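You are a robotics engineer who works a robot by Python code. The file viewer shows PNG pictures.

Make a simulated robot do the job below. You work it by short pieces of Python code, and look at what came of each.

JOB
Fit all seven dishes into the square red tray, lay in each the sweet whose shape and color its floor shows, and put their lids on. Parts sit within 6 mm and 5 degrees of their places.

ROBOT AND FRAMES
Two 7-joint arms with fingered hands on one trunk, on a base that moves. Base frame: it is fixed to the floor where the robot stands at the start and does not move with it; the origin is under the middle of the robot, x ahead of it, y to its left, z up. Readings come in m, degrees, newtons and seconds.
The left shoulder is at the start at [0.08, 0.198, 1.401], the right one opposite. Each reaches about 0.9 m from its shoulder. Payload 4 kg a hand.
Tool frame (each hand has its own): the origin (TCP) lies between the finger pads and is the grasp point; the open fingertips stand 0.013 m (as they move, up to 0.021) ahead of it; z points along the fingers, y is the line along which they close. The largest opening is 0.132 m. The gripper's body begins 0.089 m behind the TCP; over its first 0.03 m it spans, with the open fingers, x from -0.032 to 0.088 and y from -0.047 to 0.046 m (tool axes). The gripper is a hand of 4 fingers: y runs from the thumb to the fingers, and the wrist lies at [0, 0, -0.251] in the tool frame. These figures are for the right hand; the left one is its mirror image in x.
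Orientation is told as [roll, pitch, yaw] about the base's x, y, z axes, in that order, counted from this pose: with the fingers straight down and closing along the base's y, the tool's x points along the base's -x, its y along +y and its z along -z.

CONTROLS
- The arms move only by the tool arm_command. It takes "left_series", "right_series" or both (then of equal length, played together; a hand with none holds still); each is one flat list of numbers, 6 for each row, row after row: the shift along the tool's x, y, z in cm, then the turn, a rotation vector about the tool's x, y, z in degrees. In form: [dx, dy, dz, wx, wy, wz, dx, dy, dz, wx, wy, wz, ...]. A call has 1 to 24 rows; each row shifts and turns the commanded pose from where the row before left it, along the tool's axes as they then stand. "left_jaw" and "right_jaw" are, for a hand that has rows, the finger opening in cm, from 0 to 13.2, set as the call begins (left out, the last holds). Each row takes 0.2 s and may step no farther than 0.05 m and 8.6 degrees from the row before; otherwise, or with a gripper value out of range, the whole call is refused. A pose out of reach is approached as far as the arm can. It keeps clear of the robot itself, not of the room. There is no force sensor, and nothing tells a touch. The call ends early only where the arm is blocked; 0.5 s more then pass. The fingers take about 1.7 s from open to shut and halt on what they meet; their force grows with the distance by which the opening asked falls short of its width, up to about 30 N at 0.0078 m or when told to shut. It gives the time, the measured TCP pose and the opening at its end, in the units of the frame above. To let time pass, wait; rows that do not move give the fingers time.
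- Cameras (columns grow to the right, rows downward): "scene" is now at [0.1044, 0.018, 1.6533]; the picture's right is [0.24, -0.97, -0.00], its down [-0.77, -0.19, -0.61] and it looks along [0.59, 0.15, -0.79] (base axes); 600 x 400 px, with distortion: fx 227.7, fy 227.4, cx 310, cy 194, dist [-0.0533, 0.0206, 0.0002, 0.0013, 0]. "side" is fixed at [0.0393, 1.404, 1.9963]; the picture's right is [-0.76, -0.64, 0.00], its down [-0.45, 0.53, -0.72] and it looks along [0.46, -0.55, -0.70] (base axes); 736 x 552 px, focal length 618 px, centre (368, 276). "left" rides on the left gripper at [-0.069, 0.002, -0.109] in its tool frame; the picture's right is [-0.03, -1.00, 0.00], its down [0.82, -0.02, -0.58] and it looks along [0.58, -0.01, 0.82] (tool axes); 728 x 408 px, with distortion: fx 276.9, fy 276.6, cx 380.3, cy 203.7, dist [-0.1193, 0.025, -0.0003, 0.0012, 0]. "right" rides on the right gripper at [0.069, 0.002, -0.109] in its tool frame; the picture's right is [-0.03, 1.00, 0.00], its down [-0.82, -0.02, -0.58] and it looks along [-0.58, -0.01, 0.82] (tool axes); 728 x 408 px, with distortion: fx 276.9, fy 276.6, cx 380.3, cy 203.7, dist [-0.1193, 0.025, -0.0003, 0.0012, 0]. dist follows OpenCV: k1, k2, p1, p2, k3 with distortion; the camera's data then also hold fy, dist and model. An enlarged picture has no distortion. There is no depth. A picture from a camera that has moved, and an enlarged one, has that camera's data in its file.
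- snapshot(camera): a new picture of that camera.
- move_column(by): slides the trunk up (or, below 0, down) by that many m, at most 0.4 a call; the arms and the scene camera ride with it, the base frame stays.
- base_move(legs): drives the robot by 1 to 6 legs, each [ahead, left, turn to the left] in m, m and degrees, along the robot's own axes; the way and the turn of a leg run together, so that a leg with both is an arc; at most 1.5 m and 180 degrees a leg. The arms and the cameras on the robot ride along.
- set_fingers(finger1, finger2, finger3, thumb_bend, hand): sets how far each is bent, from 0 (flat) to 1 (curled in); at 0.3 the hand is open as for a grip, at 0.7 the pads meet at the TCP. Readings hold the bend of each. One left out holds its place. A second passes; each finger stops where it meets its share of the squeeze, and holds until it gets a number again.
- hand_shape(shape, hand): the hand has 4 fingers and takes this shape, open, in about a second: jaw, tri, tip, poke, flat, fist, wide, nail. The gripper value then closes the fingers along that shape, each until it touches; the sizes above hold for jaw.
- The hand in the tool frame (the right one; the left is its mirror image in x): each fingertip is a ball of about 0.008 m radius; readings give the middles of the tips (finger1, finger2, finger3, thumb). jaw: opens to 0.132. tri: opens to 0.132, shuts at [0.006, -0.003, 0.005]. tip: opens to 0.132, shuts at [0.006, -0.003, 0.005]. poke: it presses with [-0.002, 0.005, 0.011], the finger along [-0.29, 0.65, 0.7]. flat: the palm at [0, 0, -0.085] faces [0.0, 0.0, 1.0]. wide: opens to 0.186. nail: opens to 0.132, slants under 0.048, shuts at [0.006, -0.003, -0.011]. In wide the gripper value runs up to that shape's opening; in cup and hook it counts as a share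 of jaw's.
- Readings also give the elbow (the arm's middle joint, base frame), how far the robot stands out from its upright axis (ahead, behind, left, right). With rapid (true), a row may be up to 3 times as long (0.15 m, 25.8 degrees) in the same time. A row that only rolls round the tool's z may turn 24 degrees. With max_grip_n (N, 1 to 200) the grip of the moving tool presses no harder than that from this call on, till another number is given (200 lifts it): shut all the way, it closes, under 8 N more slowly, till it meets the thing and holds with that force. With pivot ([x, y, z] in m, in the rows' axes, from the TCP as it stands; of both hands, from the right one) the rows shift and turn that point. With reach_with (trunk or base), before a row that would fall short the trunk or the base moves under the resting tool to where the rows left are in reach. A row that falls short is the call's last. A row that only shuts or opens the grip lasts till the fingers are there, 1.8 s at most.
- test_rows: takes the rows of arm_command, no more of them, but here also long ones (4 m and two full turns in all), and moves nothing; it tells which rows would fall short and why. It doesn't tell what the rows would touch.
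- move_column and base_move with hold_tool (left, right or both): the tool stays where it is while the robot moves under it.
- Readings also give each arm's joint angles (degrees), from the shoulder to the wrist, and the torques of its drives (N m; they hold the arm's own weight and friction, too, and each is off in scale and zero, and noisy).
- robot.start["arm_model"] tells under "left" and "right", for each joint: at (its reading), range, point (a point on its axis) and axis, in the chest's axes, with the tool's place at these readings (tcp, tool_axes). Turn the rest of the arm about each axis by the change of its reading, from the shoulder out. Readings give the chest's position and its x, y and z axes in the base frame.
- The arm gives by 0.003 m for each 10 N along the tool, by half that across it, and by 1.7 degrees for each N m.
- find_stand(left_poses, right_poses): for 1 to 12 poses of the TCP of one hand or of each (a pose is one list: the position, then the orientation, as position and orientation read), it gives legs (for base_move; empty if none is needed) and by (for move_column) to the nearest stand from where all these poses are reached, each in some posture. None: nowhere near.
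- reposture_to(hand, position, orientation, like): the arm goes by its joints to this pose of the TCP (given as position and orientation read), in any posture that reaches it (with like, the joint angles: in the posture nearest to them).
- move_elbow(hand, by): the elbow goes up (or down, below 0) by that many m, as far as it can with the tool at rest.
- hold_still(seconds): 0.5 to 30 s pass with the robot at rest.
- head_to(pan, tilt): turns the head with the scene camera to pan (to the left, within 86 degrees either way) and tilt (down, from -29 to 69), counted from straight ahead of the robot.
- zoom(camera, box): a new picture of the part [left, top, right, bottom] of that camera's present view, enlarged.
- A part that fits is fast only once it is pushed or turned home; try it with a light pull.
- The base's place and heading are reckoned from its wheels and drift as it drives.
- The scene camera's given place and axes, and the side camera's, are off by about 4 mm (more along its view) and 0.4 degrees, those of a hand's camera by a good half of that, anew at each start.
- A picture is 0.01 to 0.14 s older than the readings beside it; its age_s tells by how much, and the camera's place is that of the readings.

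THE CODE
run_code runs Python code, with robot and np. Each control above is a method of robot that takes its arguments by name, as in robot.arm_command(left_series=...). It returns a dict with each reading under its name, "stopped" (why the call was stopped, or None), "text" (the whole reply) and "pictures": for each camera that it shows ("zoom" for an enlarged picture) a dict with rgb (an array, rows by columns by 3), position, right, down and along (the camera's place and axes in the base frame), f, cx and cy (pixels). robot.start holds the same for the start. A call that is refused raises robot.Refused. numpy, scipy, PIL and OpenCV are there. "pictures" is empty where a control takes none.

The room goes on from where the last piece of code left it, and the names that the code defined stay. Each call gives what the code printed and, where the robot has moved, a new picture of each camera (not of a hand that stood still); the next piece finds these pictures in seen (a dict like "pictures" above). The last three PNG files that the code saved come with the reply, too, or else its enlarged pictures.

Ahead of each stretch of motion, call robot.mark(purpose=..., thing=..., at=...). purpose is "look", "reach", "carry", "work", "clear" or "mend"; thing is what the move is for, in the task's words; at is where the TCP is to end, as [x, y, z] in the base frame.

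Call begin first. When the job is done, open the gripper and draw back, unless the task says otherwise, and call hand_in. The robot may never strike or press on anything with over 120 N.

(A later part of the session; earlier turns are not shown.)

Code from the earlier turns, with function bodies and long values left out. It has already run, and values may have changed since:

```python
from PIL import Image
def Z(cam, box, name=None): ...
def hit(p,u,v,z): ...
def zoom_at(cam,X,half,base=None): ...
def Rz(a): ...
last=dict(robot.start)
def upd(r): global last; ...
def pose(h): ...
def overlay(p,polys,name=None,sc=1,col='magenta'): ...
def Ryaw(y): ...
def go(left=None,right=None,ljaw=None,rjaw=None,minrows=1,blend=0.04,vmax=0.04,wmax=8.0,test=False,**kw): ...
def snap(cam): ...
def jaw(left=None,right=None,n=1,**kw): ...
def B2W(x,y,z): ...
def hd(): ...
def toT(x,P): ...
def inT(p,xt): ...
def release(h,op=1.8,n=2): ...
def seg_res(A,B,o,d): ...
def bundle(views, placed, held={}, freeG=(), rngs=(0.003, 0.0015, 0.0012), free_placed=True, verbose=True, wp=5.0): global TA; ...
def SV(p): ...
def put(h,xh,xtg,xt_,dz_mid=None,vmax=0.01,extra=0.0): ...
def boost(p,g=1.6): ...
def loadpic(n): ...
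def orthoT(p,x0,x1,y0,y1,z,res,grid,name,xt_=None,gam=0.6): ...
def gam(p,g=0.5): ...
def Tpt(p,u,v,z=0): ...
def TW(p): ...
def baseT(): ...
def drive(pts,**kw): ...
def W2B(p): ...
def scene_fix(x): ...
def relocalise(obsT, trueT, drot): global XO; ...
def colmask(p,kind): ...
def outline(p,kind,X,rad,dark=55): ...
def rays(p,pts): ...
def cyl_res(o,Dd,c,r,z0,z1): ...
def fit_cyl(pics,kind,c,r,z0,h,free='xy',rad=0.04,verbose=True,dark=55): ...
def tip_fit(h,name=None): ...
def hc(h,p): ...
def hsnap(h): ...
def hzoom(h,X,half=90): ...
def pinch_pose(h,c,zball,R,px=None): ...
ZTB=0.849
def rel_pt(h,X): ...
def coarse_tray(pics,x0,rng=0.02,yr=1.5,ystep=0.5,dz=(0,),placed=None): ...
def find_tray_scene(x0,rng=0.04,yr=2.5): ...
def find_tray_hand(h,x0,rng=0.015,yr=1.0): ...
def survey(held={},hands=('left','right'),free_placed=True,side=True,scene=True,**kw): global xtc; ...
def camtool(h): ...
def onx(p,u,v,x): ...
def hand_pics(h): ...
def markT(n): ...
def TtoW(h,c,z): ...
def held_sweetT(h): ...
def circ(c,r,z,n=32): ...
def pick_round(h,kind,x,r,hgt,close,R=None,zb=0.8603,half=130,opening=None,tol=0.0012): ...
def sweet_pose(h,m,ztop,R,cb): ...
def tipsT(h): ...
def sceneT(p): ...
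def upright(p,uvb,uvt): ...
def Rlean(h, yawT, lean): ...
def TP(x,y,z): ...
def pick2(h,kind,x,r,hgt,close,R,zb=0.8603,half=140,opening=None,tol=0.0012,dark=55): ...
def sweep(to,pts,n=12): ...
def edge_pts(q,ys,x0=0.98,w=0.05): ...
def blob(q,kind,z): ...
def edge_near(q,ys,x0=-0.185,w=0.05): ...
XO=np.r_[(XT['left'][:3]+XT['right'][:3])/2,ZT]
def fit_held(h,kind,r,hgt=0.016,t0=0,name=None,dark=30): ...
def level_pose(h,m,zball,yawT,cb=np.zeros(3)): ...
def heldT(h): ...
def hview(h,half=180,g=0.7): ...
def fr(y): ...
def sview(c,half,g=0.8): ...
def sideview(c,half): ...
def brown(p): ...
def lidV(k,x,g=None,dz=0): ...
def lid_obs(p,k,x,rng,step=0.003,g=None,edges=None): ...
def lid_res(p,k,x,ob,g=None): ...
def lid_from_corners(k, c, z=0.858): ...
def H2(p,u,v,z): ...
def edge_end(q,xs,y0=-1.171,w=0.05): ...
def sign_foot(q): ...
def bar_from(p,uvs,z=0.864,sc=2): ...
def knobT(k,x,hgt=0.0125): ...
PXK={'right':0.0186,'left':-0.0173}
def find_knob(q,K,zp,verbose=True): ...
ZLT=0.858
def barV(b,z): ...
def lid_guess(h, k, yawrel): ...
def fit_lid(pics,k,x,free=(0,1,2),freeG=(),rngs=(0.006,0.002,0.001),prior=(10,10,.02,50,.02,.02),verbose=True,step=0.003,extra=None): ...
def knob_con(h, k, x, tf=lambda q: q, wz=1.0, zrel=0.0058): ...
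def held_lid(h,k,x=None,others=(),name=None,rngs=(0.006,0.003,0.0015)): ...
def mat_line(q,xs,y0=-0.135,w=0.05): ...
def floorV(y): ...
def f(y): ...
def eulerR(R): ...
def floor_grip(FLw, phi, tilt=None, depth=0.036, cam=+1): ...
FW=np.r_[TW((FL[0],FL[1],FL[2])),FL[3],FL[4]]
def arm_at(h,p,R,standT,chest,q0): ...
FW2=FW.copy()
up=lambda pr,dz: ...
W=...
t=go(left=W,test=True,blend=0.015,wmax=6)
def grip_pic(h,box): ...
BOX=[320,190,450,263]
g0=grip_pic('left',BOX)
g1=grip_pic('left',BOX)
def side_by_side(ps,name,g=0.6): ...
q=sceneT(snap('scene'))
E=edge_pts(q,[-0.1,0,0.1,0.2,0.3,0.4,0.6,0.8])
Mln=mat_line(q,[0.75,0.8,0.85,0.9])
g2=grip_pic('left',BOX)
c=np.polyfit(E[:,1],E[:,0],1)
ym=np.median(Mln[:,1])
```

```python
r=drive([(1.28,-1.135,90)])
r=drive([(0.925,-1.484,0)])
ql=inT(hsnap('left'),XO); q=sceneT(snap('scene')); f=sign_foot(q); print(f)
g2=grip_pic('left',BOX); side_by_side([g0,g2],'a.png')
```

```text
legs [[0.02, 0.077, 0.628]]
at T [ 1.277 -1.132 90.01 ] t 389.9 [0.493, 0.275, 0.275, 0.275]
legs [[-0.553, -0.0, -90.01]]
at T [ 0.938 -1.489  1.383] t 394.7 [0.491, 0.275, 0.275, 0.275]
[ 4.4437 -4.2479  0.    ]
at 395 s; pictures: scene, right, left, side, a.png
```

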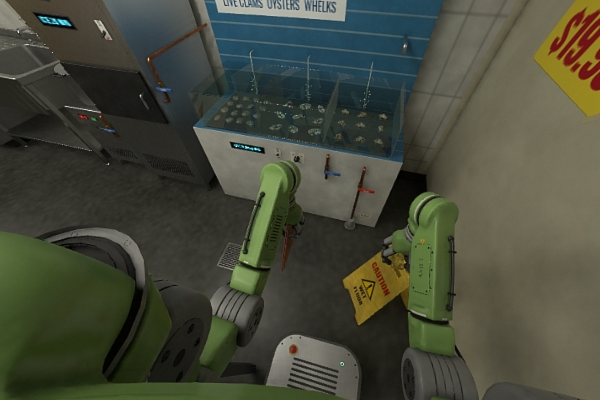

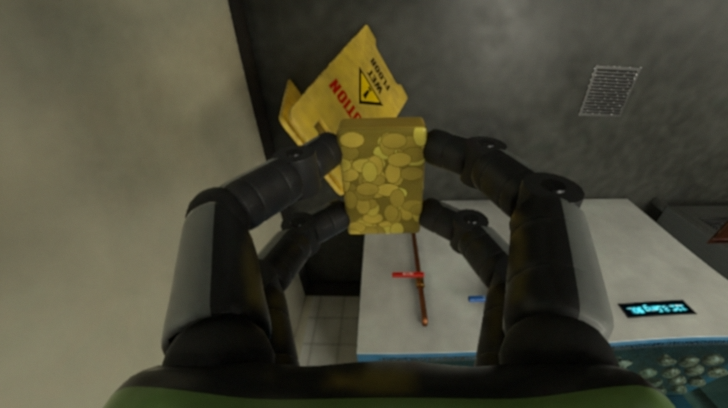

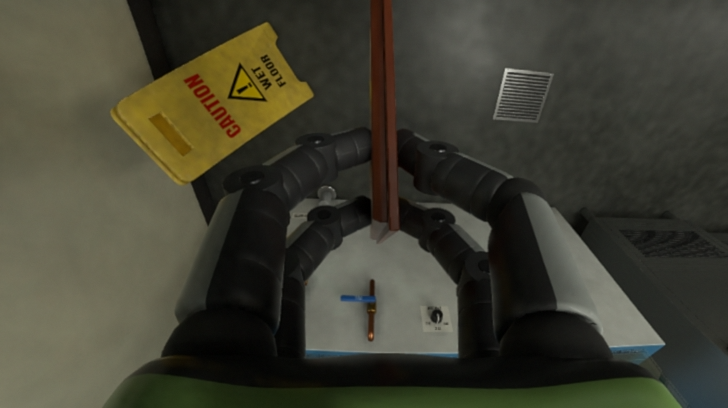

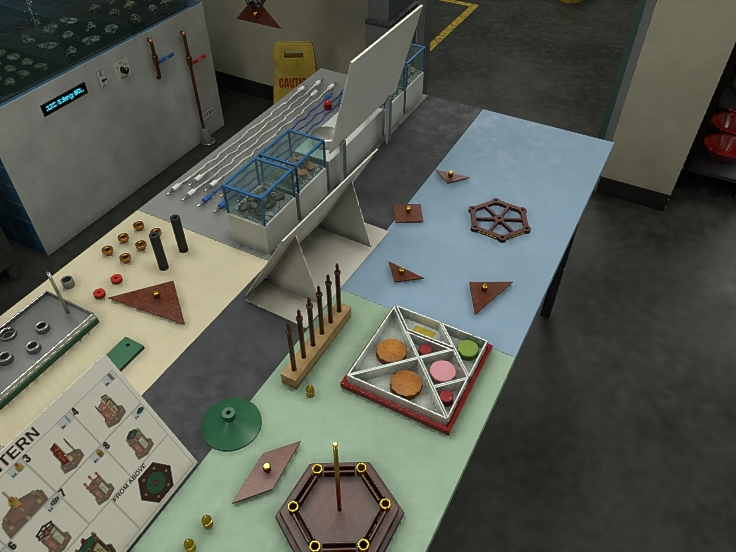

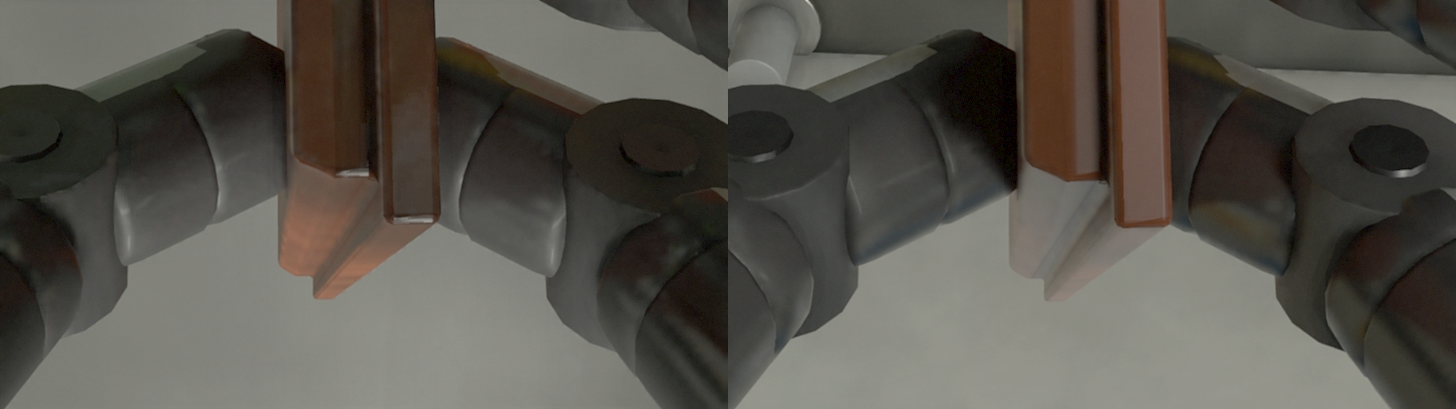

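```python
print(sign_foot(ql))
r=drive([(-0.555,-1.484,0)])
q=sceneT(snap('scene')); E=edge_near(q,[-1.1,-1.0,-0.9,-0.7,-0.5,-0.3,-0.2,0.0]); E2=edge_end(q,[0.25,0.28,0.7,0.8,0.9]); print(E.round(3),E2.round(3))
g2=grip_pic('left',BOX); side_by_side([g0,g2],'a.png')
def flat_grip(yT,phi,skew=0,dz=0.0,xb=-0.199):
    # plate pinched at its tip, knob up, fingers pointing into the table
    a=np.radians(XO[2]+skew); u=np.array([np.cos(a),np.sin(a),0]); zz=np.array([0,0,1.]); ph=np.radians(phi)
    z=u*np.cos(ph)-zz*np.sin(ph); x=np.cross(u,zz); R=np.c_[x,np.cross(z,x),z]
    C=TP(xb,yT,ZTB+0.0045+dz); hinge=C+u*0.078; C=hinge-0.078*z
    return C-z*0.005,R
for st in ((-0.62,-1.12,0),(-0.68,-1.12,0),(-0.68,-1.2,0)):
    q0=last['left_joint angles']; print(st)
    for nm,(p,R) in (('60',flat_grip(-0.9,60,dz=0.04)),('30',flat_grip(-0.9,30,dz=0.02)),('10',flat_grip(-0.9,10)),('0',flat_grip(-0.9,0))):
        q0,e,P=arm_at('left',p,R,st,1.40,q0); print('  ',nm,q0.round(0),round(e,2),P[[2,3,4,5]].round(2).tolist())
```

```text
[ 1.3195 -1.7098  0.    ]
legs [[-1.493, 0.023, -1.383]]
at T [-0.544 -1.489  0.311] t 402.8 [0.491, 0.275, 0.275, 0.275]
[[-0.176 -1.1    8.811]
 [-0.176 -1.     9.034]
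 [-0.177 -0.9    9.563]
 [-0.179 -0.7    9.543]
 [-0.181 -0.5    8.744]
 [-0.182 -0.3    9.664]
 [-0.182 -0.2    9.367]
 [-0.184  0.     9.745]] [[ 0.25  -1.197  4.076]
 [ 0.28  -1.173  3.751]
 [ 0.7   -1.19   6.2  ]
 [ 0.8   -1.184  5.039]
 [ 0.9   -1.181  3.628]]
(-0.62, -1.12, 0)
   60 [  5. -38.  46. 103. 153.  97. -34.] 0.0 [[-0.64, -0.93, 1.27], [-0.58, -0.93, 1.11], [-0.48, -0.92, 1.11], [-0.29, -0.9, 1.18]]
   30 [  1. -66.  54.  85. 164.  16.   7.] 1.33 [[-0.69, -0.92, 1.33], [-0.69, -0.92, 1.16], [-0.61, -0.92, 1.1], [-0.41, -0.92, 1.04]]
   10 [ 14. -51.  38.  66. 160. -34.  32.] 0.0 [[-0.67, -0.95, 1.29], [-0.67, -0.95, 1.12], [-0.61, -0.94, 1.03], [-0.45, -0.9, 0.91]]
   0 [ 19. -20. -12.  82. 164. -52.  36.] 0.46 [[-0.6, -0.94, 1.24], [-0.65, -0.96, 1.08], [-0.6, -0.94, 0.99], [-0.46, -0.89, 0.86]]
(-0.68, -1.12, 0)
   60 [  4. -27.  47.  91. 152.  98. -34.] 0.0 [[-0.68, -0.93, 1.25], [-0.58, -0.92, 1.11], [-0.48, -0.91, 1.11], [-0.29, -0.9, 1.18]]
   30 [  1. -66.  77.  59. 164.  12.   9.] 1.24 [[-0.75, -0.93, 1.33], [-0.69, -0.92, 1.17], [-0.61, -0.92, 1.11], [-0.41, -0.92, 1.04]]
   10 [  8. -39.  32.  66. 164. -26.  26.] 0.0 [[-0.71, -0.94, 1.27], [-0.69, -0.94, 1.1], [-0.63, -0.93, 1.02], [-0.45, -0.9, 0.91]]
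   0 [ 14. -13. -12.  79. 164. -44.  34.] 1.01 [[-0.64, -0.93, 1.24], [-0.67, -0.94, 1.07], [-0.62, -0.93, 0.98], [-0.46, -0.89, 0.86]]
(-0.68, -1.2, 0)
   60 [ 18. -24.  47.  88. 159.  99. -48.] 0.0 [[-0.67, -1.02, 1.25], [-0.57, -0.99, 1.11], [-0.47, -0.96, 1.11], [-0.29, -0.9, 1.18]]
   30 [ 10. -17. -12. 120. 164.  38.  -9.] 4.48 [[-0.65, -1.01, 1.24], [-0.7, -1.02, 1.08], [-0.6, -1.0, 1.04], [-0.4, -0.97, 1.05]]
   10 [ 34.  -7. -25.  98. 119. -41.  72.] 0.0 [[-0.62, -1.01, 1.23], [-0.67, -1.05, 1.07], [-0.61, -1.01, 1.0], [-0.45, -0.9, 0.91]]
   0 [ 35.  -1. -25.  79. 146. -57.  53.] 0.0 [[-0.6, -1.0, 1.23], [-0.64, -1.03, 1.07], [-0.59, -1.0, 0.98], [-0.46, -0.9, 0.85]]
at 403 s; pictures: scene, right, left, side, a.png
```

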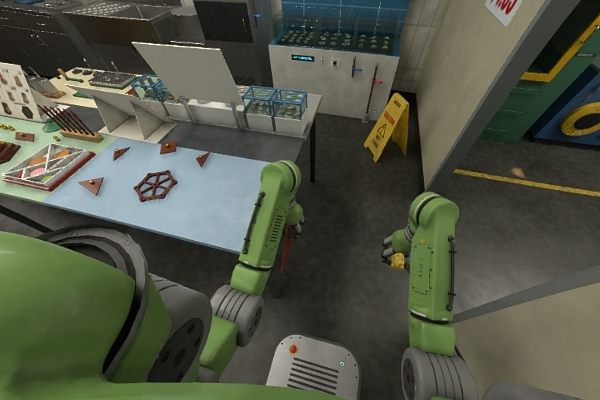

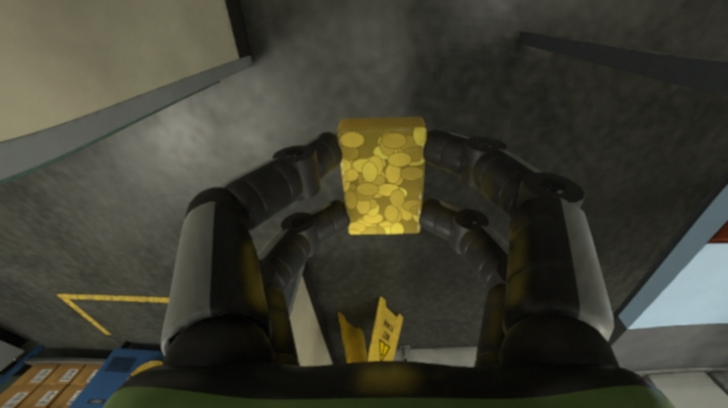

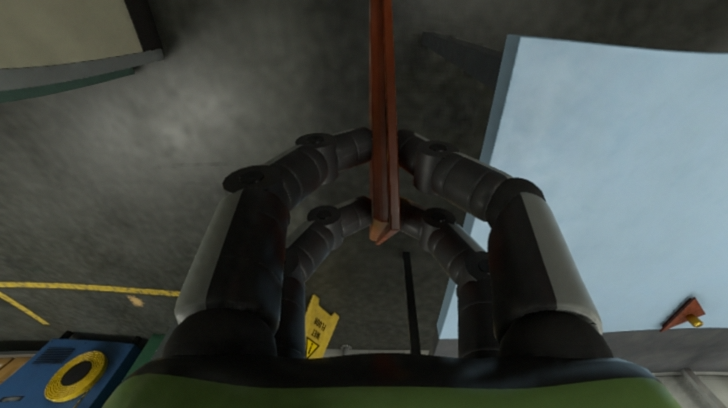

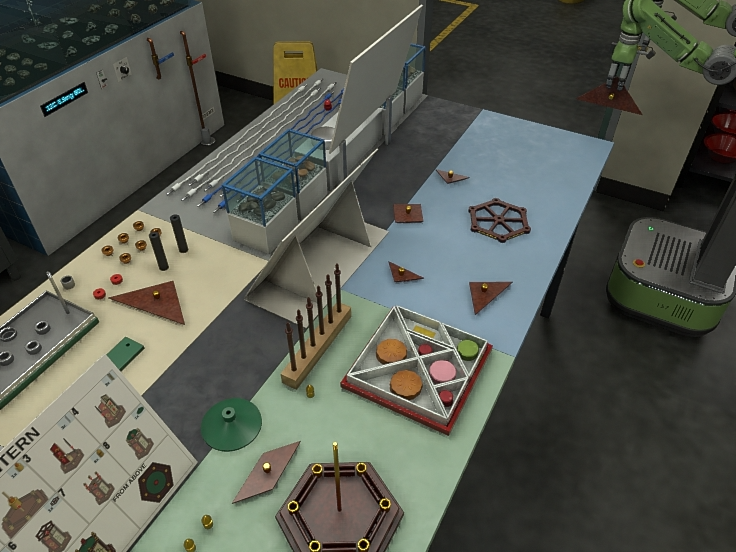

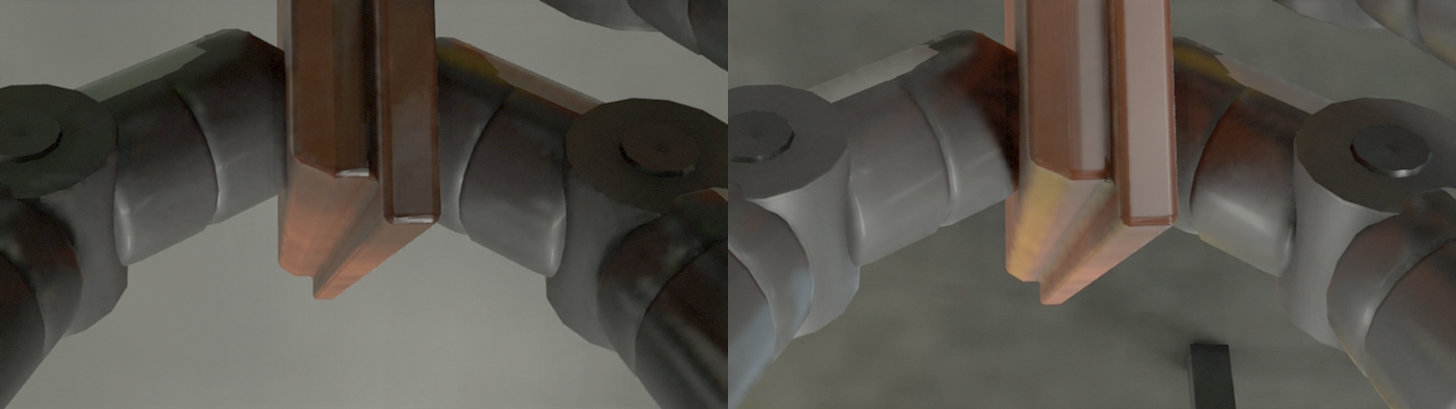

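```python
ql=inT(hsnap('left'),XO); Ee=edge_end(ql,[-0.16,-0.14,-0.12,0.1,0.15,0.2,0.25],y0=-1.18,w=0.02); print(Ee.round(4))
qz=inT(hc('left',Z('left',[470,10,590,78])),XO); Image.fromarray(qz['rgb']).save('a.png')
print(hit(ql,520,36,0.849),hit(ql,448,333,0.849),hit(ql,700,60,0.849))
def flat_grip(C,dirT,phi,dz=0.0):
    # plate pinched near its tip at C (table frame), knob up, fingers pointing along dirT
    a=np.radians(XO[2]+dirT); u=np.array([np.cos(a),np.sin(a),0]); zz=np.array([0,0,1.]); ph=np.radians(phi)
    z=u*np.cos(ph)-zz*np.sin(ph); x=np.cross(u,zz); R=np.c_[x,np.cross(z,x),z]
    C=TP(C[0],C[1],ZTB+0.0045+dz); hinge=C+u*0.078; C=hinge-0.078*z
    return C-z*0.005,R
q0=last['left_joint angles']; C=(-0.02,-1.197)
for nm,(p,R) in (('60',flat_grip(C,90,60,dz=0.05)),('30',flat_grip(C,90,30,dz=0.03)),('10',flat_grip(C,90,10,0.01)),('0',flat_grip(C,90,0))):
    q0,e,P=arm_at('left',p,R,baseT(),1.40,q0); print('  ',nm,q0.round(0),round(e,2),P[[2,3,4,5]].round(2).tolist())
t=go(left=[flat_grip(C,90,60,dz=0.05),flat_grip(C,90,20,dz=0.025),flat_grip(C,90,3,dz=0.01),flat_grip(C,90,2)],test=True,blend=0.01)
```

```text
[[-0.16   -1.1932  9.8219]
 [-0.14   -1.1928  9.1634]
 [-0.12   -1.1928  9.5066]
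 [ 0.1    -1.1652  0.2724]
 [ 0.15   -1.1912  3.0238]
 [ 0.2    -1.1892  5.7506]
 [ 0.25   -1.1888  5.4064]]
[-0.1728 -1.1936  0.849 ] [ 0.282  -1.1747  0.849 ] [-0.1692 -1.0151  0.849 ]
   60 [  0.   0.  44.  63. 101. 132.  33.] 0.0 [[-0.47, -1.29, 1.23], [-0.32, -1.29, 1.14], [-0.22, -1.29, 1.13], [-0.02, -1.29, 1.19]]
   30 [-15.  11.  26.  46.  79. 123.  61.] 0.0 [[-0.43, -1.3, 1.24], [-0.31, -1.33, 1.12], [-0.22, -1.36, 1.08], [-0.02, -1.41, 1.05]]
   10 [-20.  45. -12.  19.  72. 117.  93.] 1.61 [[-0.35, -1.33, 1.28], [-0.24, -1.37, 1.16], [-0.19, -1.39, 1.07], [-0.04, -1.44, 0.94]]
   0 [-21.  41. -12.  19.  67. 116.  96.] 4.82 [[-0.36, -1.33, 1.27], [-0.26, -1.37, 1.14], [-0.21, -1.39, 1.05], [-0.07, -1.44, 0.91]]
14 rows; left hand would fall short: row 12, 13, 14 (row 12: the arm is stretched; short by 0.015 m and 6.0 degrees; the last pose is in reach with the trunk moved by -0.2 m; with reach_with the robot looks for a place from which the rows are in reach)
left fingertips at the last pose, as now bent (base frame): [[0.691, -0.487, 0.847], [0.725, -0.476, 0.847], [0.725, -0.476, 0.866], [0.691, -0.486, 0.865]]
at 403 s; pictures: scene, side, a.png
```

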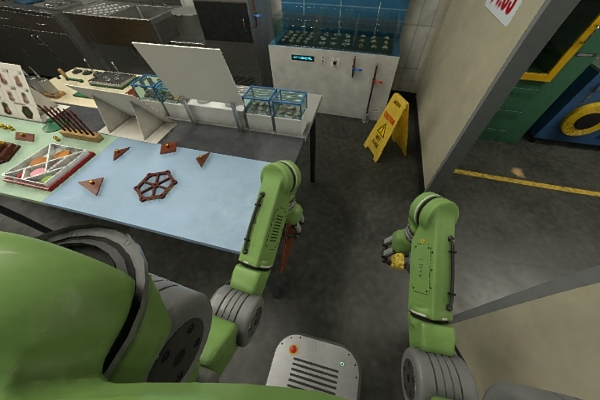

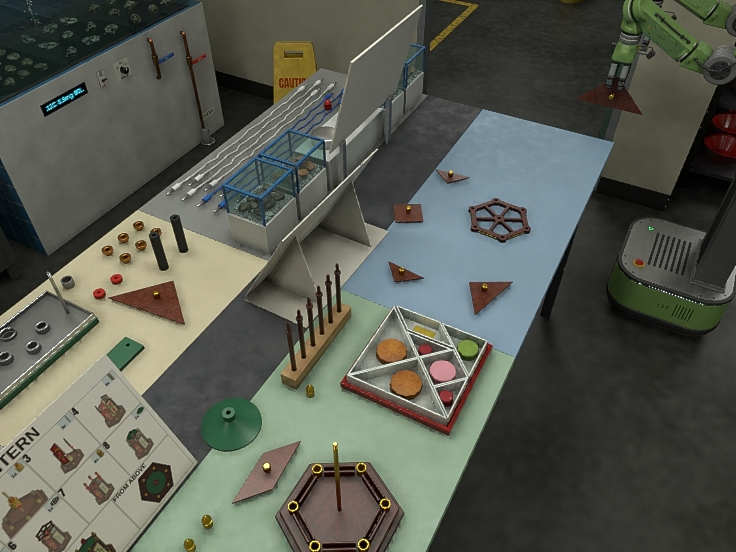

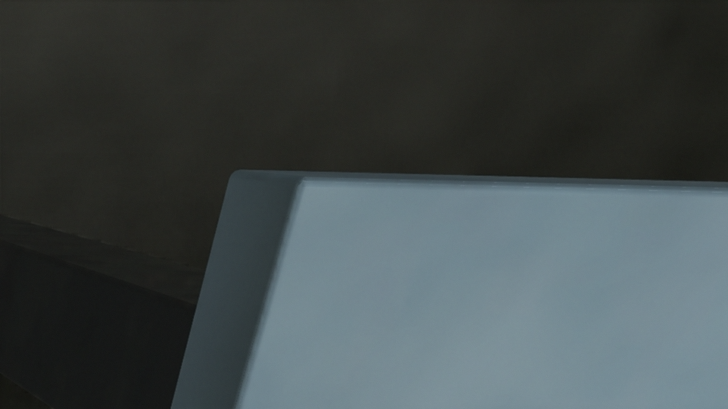

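```python
relocalise((-0.173,-1.193),(-0.185,-1.171),0.5)
robot.mark(purpose='mend',thing='large lid, laid knob-up at the table end for a new grip',at=[float(v) for v in TP(-0.045,-1.189,0.855)])
r=drive([(-0.47,-1.455,0)])
ql=inT(hsnap('left'),XO); Ee=edge_end(ql,[-0.16,-0.14,-0.12,-0.1,-0.08,-0.06,-0.04,0.15,0.2,0.25],y0=-1.171,w=0.02); print(Ee.round(4))
ye=np.median(Ee[Ee[:,2]>5][:,1]); print(ye)
C=(-0.045,ye-0.0185)
W=[flat_grip(C,82,60,dz=0.05),flat_grip(C,78,20,dz=0.025),flat_grip(C,78,4,dz=0.012)+(0.02,)]
t=go(left=W+[flat_grip(C,78,3)],test=True,blend=0.01)
```

```text
XO [ 0.3646  0.6451 18.5372  0.8505] base [-0.558 -1.464 -0.189]
legs [[0.088, 0.009, 0.189]]
at T [-0.466 -1.452 -0.091] t 404.6 [0.494, 0.275, 0.275, 0.275]
[[-0.16   -1.191   0.    ]
 [-0.14   -1.191   0.    ]
 [-0.12   -1.1834 10.0363]
 [-0.1    -1.171   9.022 ]
 [-0.08   -1.171   9.2917]
 [-0.06   -1.1706  9.3616]
 [-0.04   -1.171   8.3688]
 [ 0.15   -1.1522  1.6641]
 [ 0.2    -1.1814  4.0936]
 [ 0.25   -1.1698  6.0887]]
-1.171
14 rows; every row is in reach
left fingertips at the last pose, as now bent (base frame): [[0.68, -0.501, 0.849], [0.716, -0.496, 0.849], [0.716, -0.496, 0.868], [0.68, -0.5, 0.867]]
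at 405 s; pictures: scene, right, left, side
```

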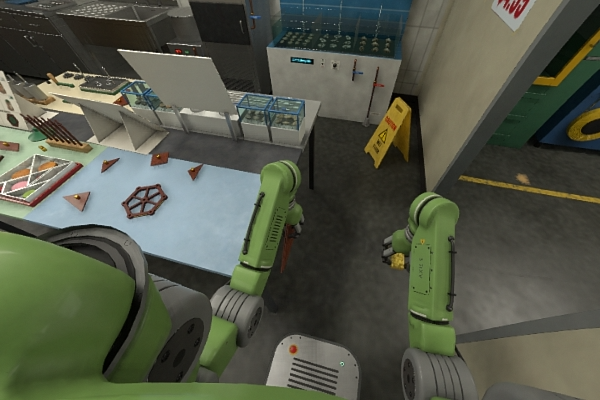

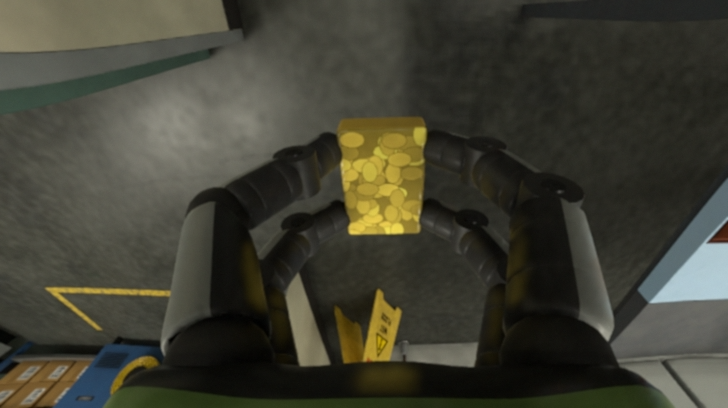

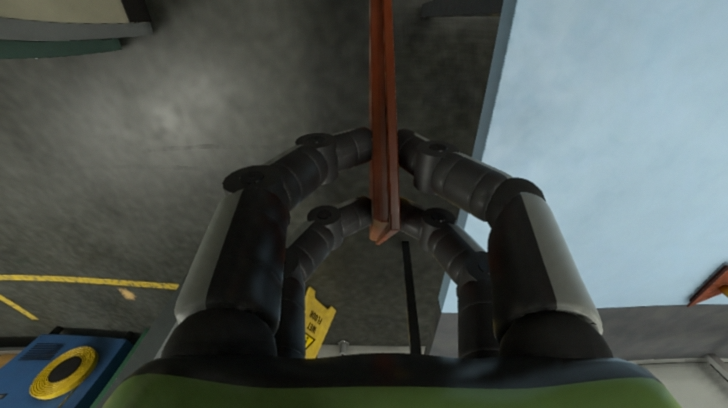

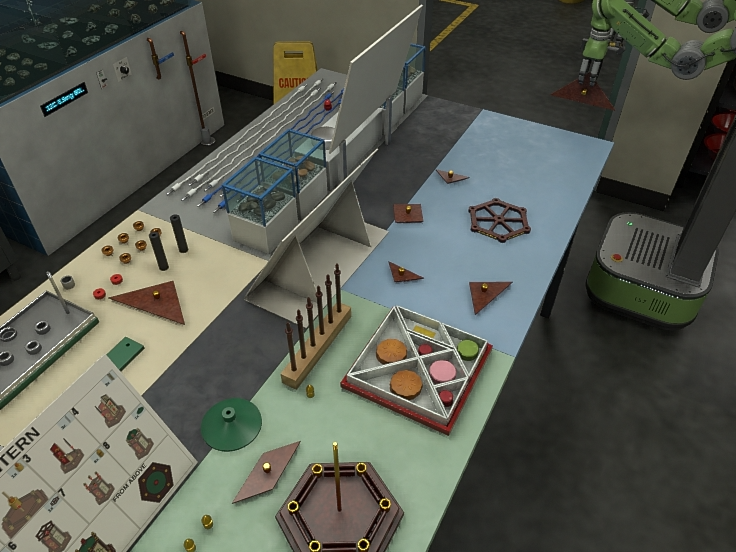

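```python
r=go(left=W,blend=0.01,wmax=7)
q=inT(hzoom('left',pose('left')[0],200),XO); q['rgb']=(255*(q['rgb']/255.)**0.7).astype(np.uint8)
overlay(q,[[[-0.185,-1.171,0.849],[0.3,-1.171,0.849],[0.3,-1.0,0.849],[-0.185,-1.0,0.849]]],'a.png',sc=2,col='cyan')
snap('scene'); q=sceneT(zoom_at('scene',pose('left')[0],50)); overlay(q,[[[-0.185,-1.171,0.849],[0.3,-1.171,0.849],[0.3,-1.0,0.849],[-0.185,-1.0,0.849]]],'b.png',sc=2,col='cyan')
p,R=pose('left'); print([np.r_[toT(XO,x),x[2]].round(4) for x in p+np.array(last['left_fingertips'])@R.T])
```

```text
left 15 rows; at [ 0.698  -0.5028  0.8725] [-85.8, 0.3, -173.6] err mm [-2.6 -1.1  1.2] deg [-0.16 -0.32 -0.14] gap 0.0047 q [-32, 5, 17, 34, 57, 131, 79]
[array([-0.065 , -1.1865,  0.8619]), array([-0.03  , -1.1954,  0.8615]), array([-0.0308, -1.1937,  0.8812]), array([-0.0657, -1.1858,  0.8802])]
at 409 s; pictures: scene, left, side, a.png, b.png
```

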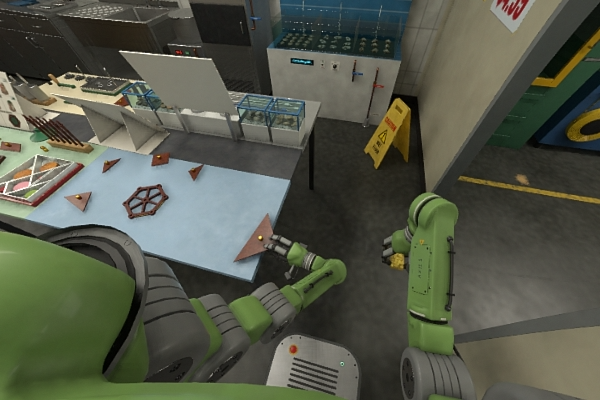

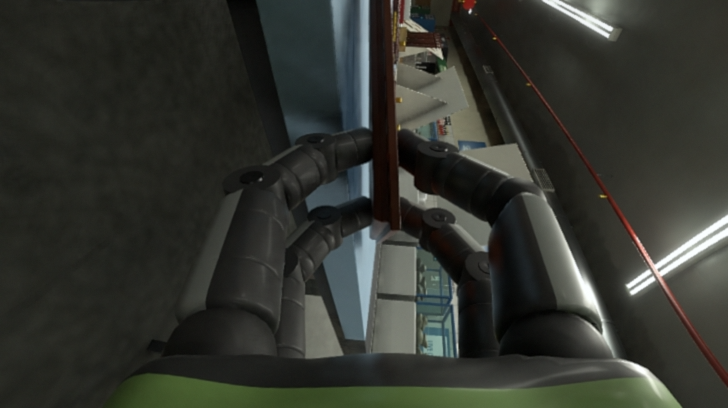

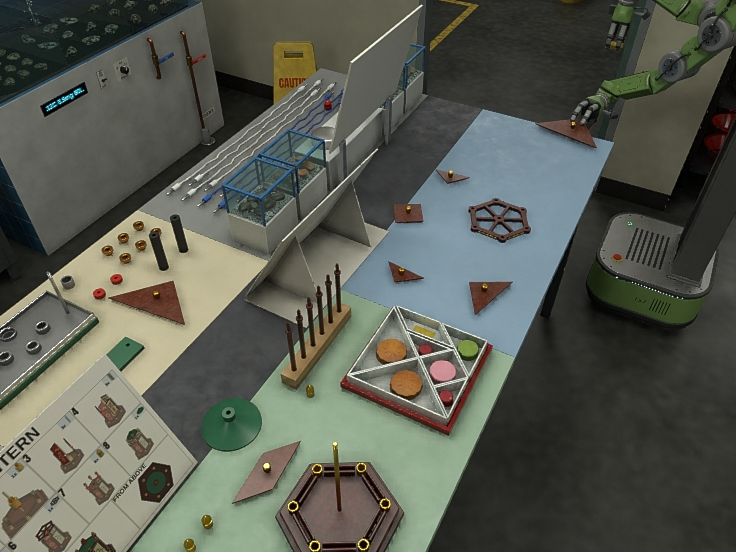

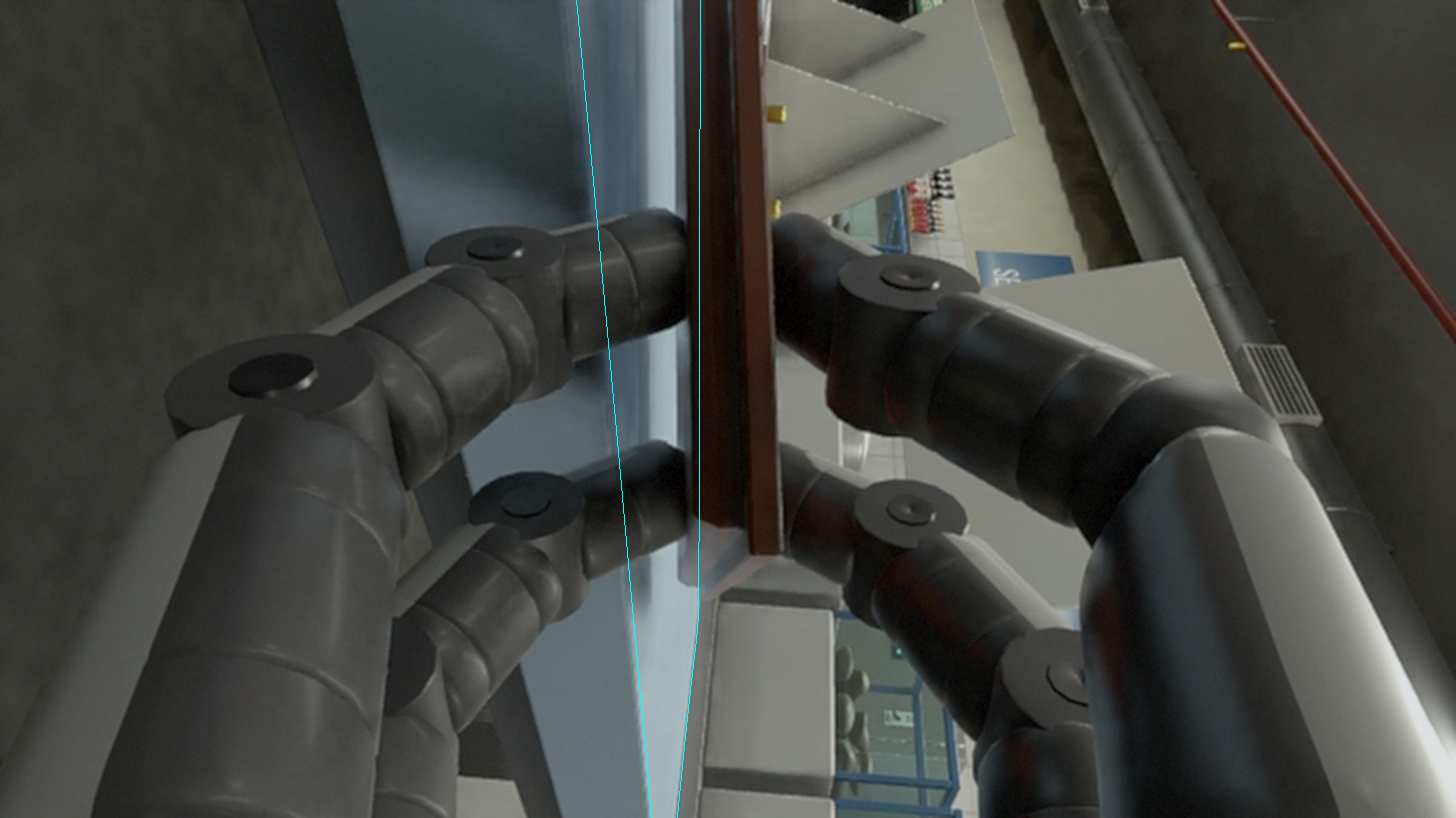

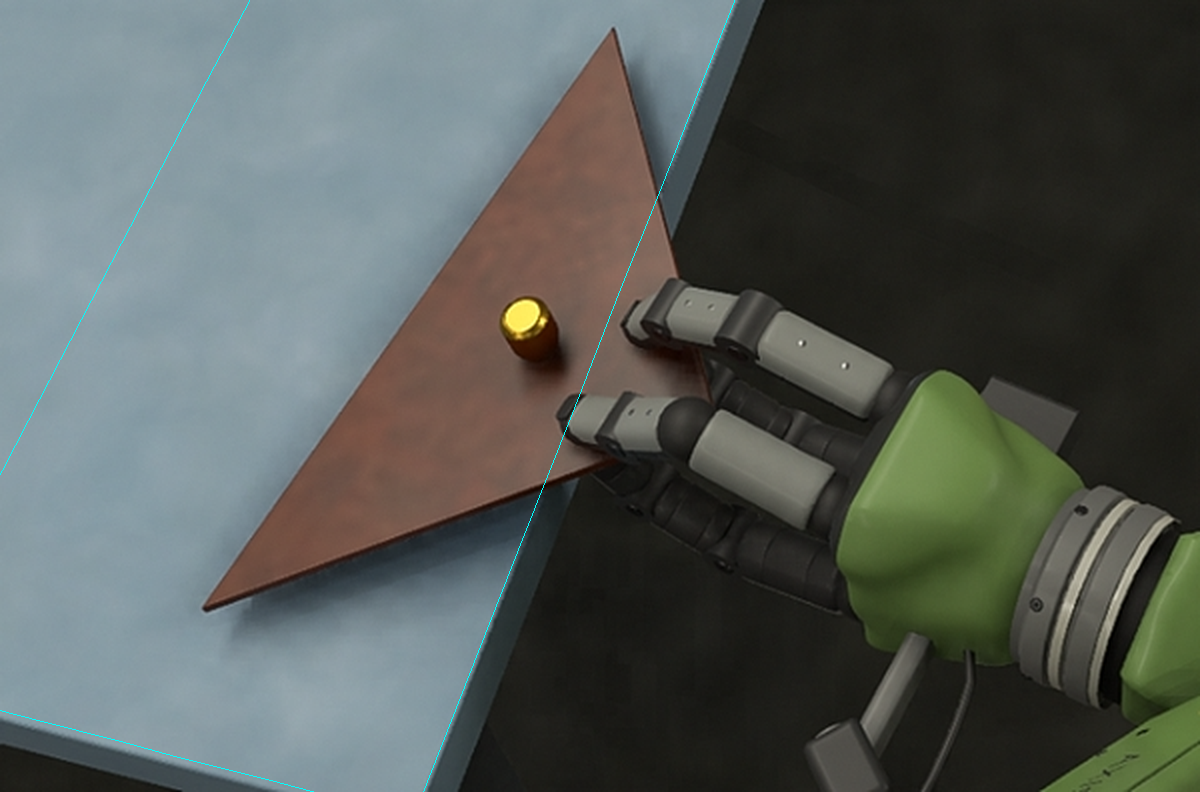

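```python
C2=(C[0]-0.002,C[1]+0.0015)
r=go(left=[flat_grip(C2,78,1.2,dz=0.0008)+(0.008,)],wmax=3)
if not r.get('stopped') and abs(pose('left')[0][2]-0.856)<0.003:
    release('left',3.0,n=3)
snap('scene'); q=sceneT(zoom_at('scene',pose('left')[0],50))
xA=lid_from_corners('L',[H2(q,613,30,0.858),H2(q,205,607,0.858)]+[TP(0,0,0)[:0].tolist() or np.r_[np.array(C2)-0.034*np.array([0.208,0.978]),0.858]])
xA=fit_lid([q],'L',xA,rngs=(0.012,0.004,0.0015)); overlay(q,[lidV('L',xA)],'b.png',sc=2,col='cyan'); print(knobT('L',xA))
```

```text
left 4 rows; at [ 0.6972 -0.5026  0.8571] [-89.1, -0.2, -173.4] err mm [-1.1 -1.5  1.1] deg [0.28 0.23 0.06] gap 0.0047 q [-32, 16, 8, 22, 58, 130, 88]
released 0.0307
lid L [ -0.0305  -1.1077 167.9311   0.858    0.       0.    ] {} [('35/35', -0.06), ('21/21', -0.05), ('28/29', -0.03)] rms 0.14 
[-0.0409 -1.1563  0.8705]
at 412 s; pictures: scene, left, side, b.png
```

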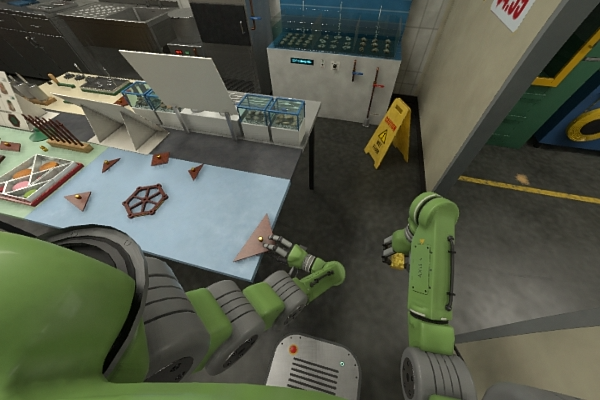

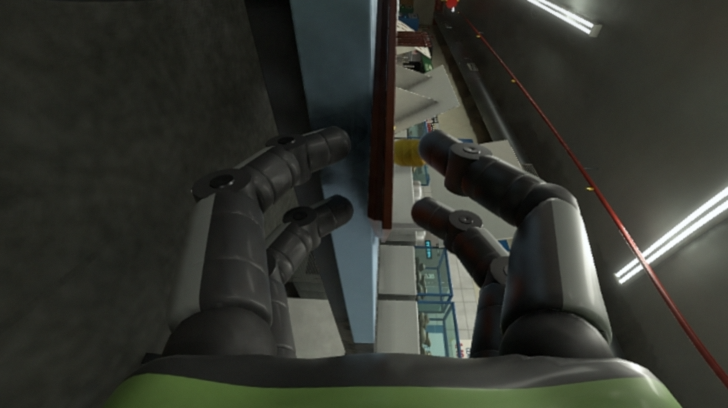

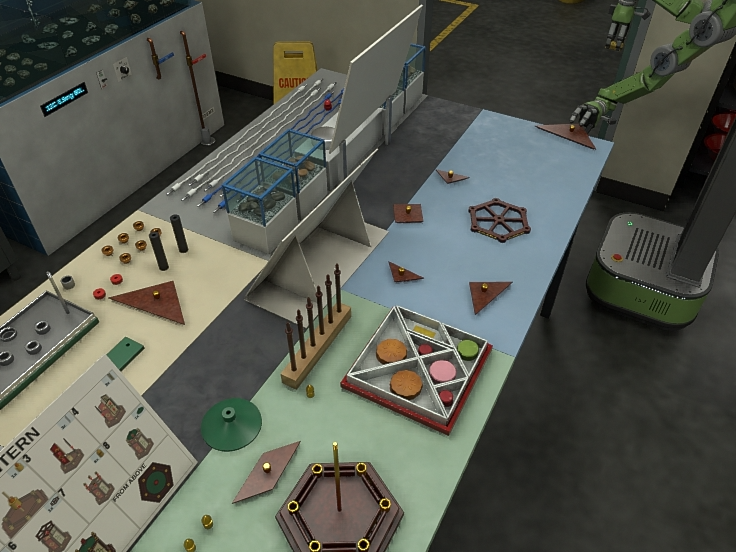

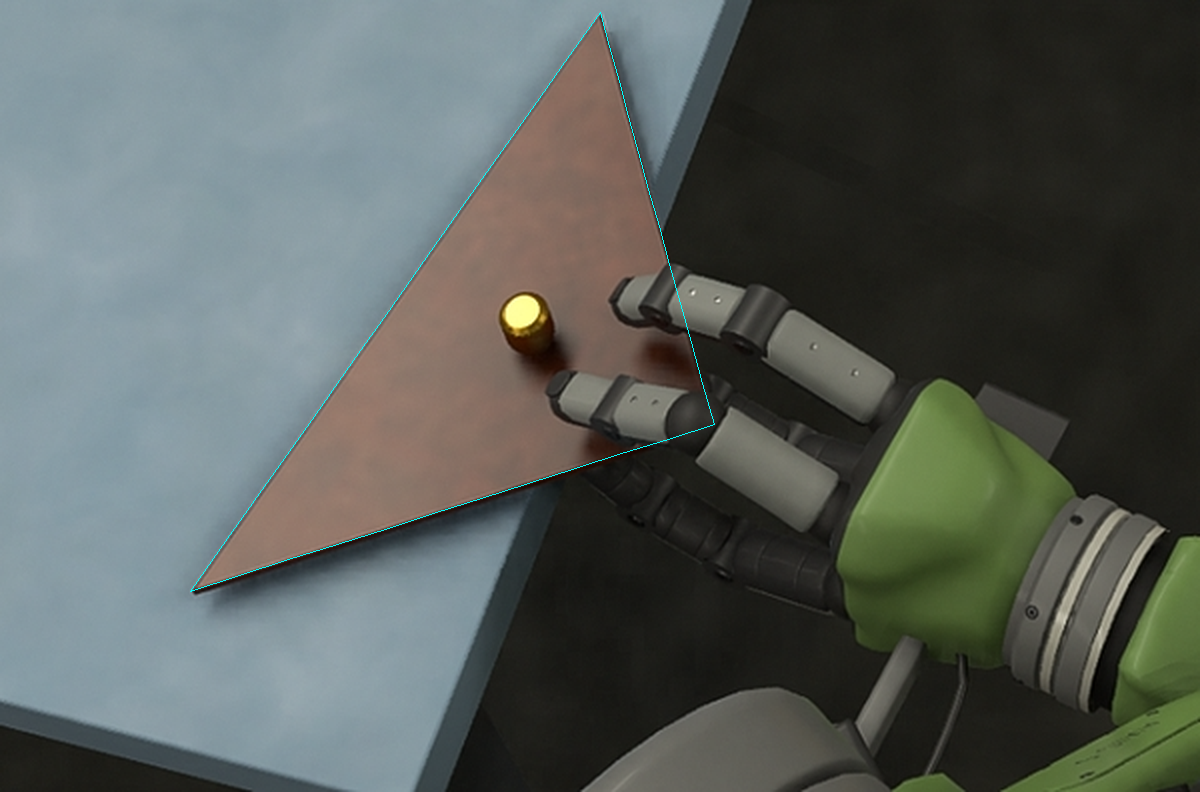

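```python
HB=0.0105
kA=knobT('L',xA); camT=xA[2]-90
RA=Rlean('left',camT,-2.0); pA=pinch_pose('left',TP(*kA),ZLT+HB,RA,PXK['left'])
p,R=pose('left'); u=np.r_[Rz(XO[2]+78)@[1,0],0]
Ra=flat_grip(C2,78,12)[1]; Rb=flat_grip(C2,78,45)[1]
W=[(p-0.048*u+[0,0,0.001],Ra,0.02),(p-0.05*u+[0,0,0.06],Rb),(pA[0]+[0,0,0.055],RA)]
t=go(left=W+[pA],test=True,blend=0.012)
if 'fall short' not in t['text']:
    robot.mark(purpose='reach',thing='large lid knob',at=[float(v) for v in pA[0]])
    r=go(left=W,blend=0.012)
    ql=[inT(p,XO) for p in hand_pics('left')]
    xA=fit_lid(ql,'L',xA,rngs=(0.008,0.003,0.001))
    kA=knobT('L',xA); qk=inT(hzoom('left',TP(*kA),70),XO); kk=find_knob(qk,kA,ZLT); print(kA)
```

```text
22 rows; every row is in reach
left fingertips at the last pose, as now bent (base frame): [[0.671, -0.466, 0.869], [0.675, -0.502, 0.868], [0.72, -0.496, 0.868], [0.716, -0.461, 0.869]]
left 21 rows; at [ 0.6939 -0.4815  0.9272] [-0.4, -1.9, 96.5] err mm [-1.5  0.  -0.7] deg [-0.05 -0.41  0.02] gap 0.0307 q [13, -32, 71, 63, 134, 126, -70]
lid L [ -0.0307  -1.1087 168.1803   0.858    0.       0.    ] {} [('87/88', -0.07), ('40/40', -0.14), ('51/51', -0.09)] rms 0.14 
knob [  -40.72 -1157.39     7.82] inl 188/188
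[-0.0409 -1.1574  0.8705]
at 417 s; pictures: scene, left, side, 881_zoom.png, 882_zoom.png, 884_zoom.png
```

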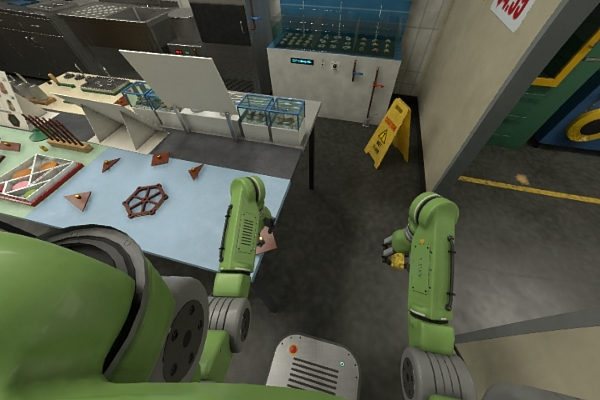

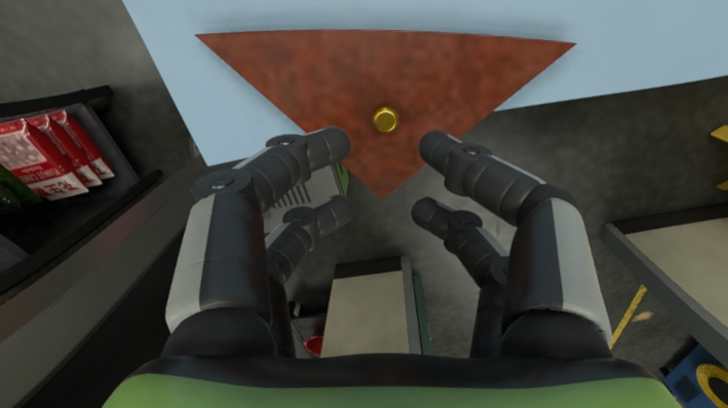

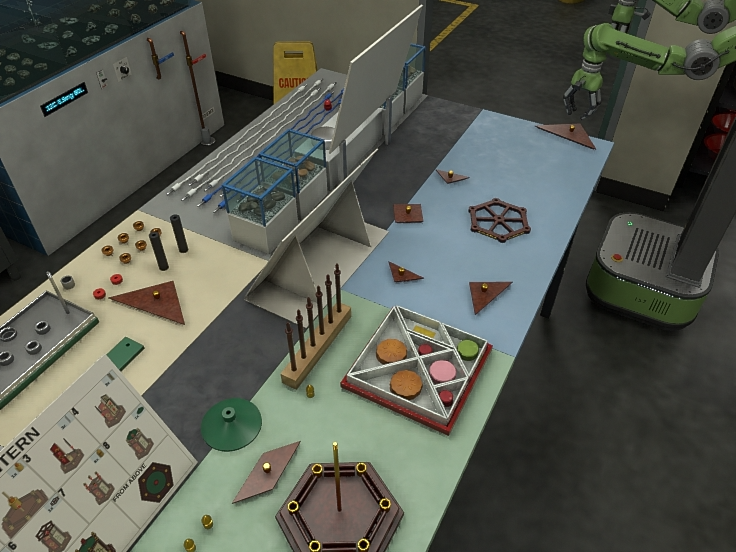

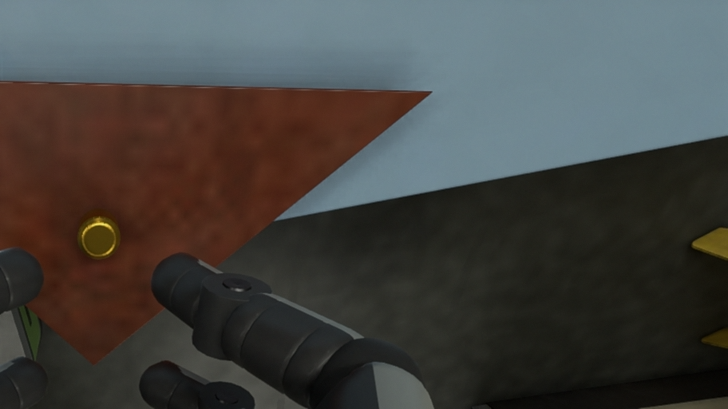

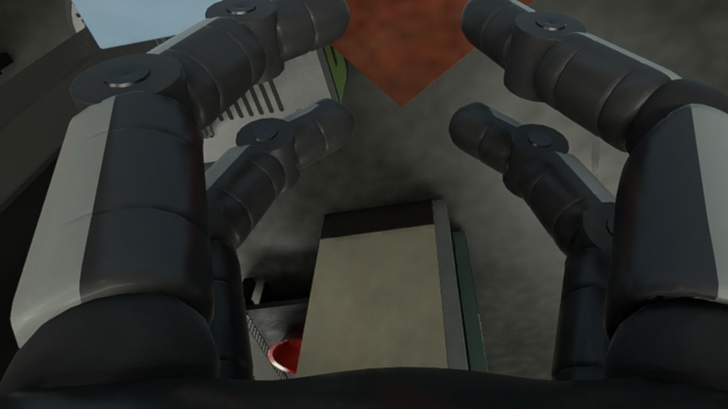

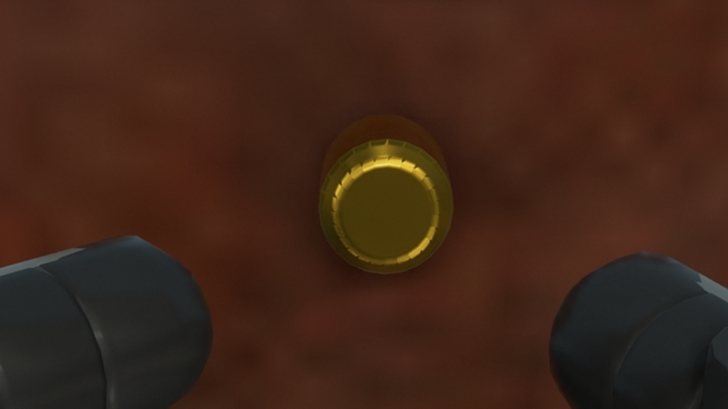

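```python
PXK['left']=-0.0185
RA=Rlean('left',xA[2]-90,-2.0); pA=pinch_pose('left',TP(kk[0],kk[1],0),ZLT+HB,RA,PXK['left']); pA=(pA[0]-RA@[0,0.0015,0],RA)
r=go(left=[(pA[0]+[0,0,0.018],RA,0.025),pA+(0.012,)],blend=0.005)
qk=inT(hzoom('left',TP(kk[0],kk[1],0.875),90),XO); kk=find_knob(qk,kk,ZLT); d=rel_pt('left',TP(kk[0],kk[1],ZLT+HB)); print('knob rel',d)
qk['rgb']=(255*(qk['rgb']/255.)**0.6).astype(np.uint8)
p,R=pose('left'); TT=np.array([np.r_[toT(XO,x),x[2]] for x in p+np.array(last['left_fingertips'])@R.T]); print(TT.round(4))
overlay(qk,[circ(kk,0.008,ZLT+0.0185),circ(kk,0.008,ZLT+HB),circ(kk,0.0005,ZLT+HB),TT[[0,3]],circ(TT[0],0.008,TT[0][2]),circ(TT[3],0.008,TT[3][2])],'a.png',sc=2,col='cyan')
```

```text
left 5 rows; at [ 0.699  -0.4834  0.8745] [0.4, -2.2, 96.4] err mm [1.4 0.1 1.6] deg [ 0.15  0.42 -0.3 ] gap 0.0308 q [12, -27, 62, 61, 139, 117, -63]
knob [  -40.4  -1158.01     7.82] inl 192/199
knob rel [-0.0179  0.0025  0.0067]
[[-0.0598 -1.1544  0.8713]
 [-0.0679 -1.1888  0.8699]
 [-0.0233 -1.1982  0.8679]
 [-0.0159 -1.1632  0.8698]]
at 418 s; pictures: scene, left, side, a.png
```

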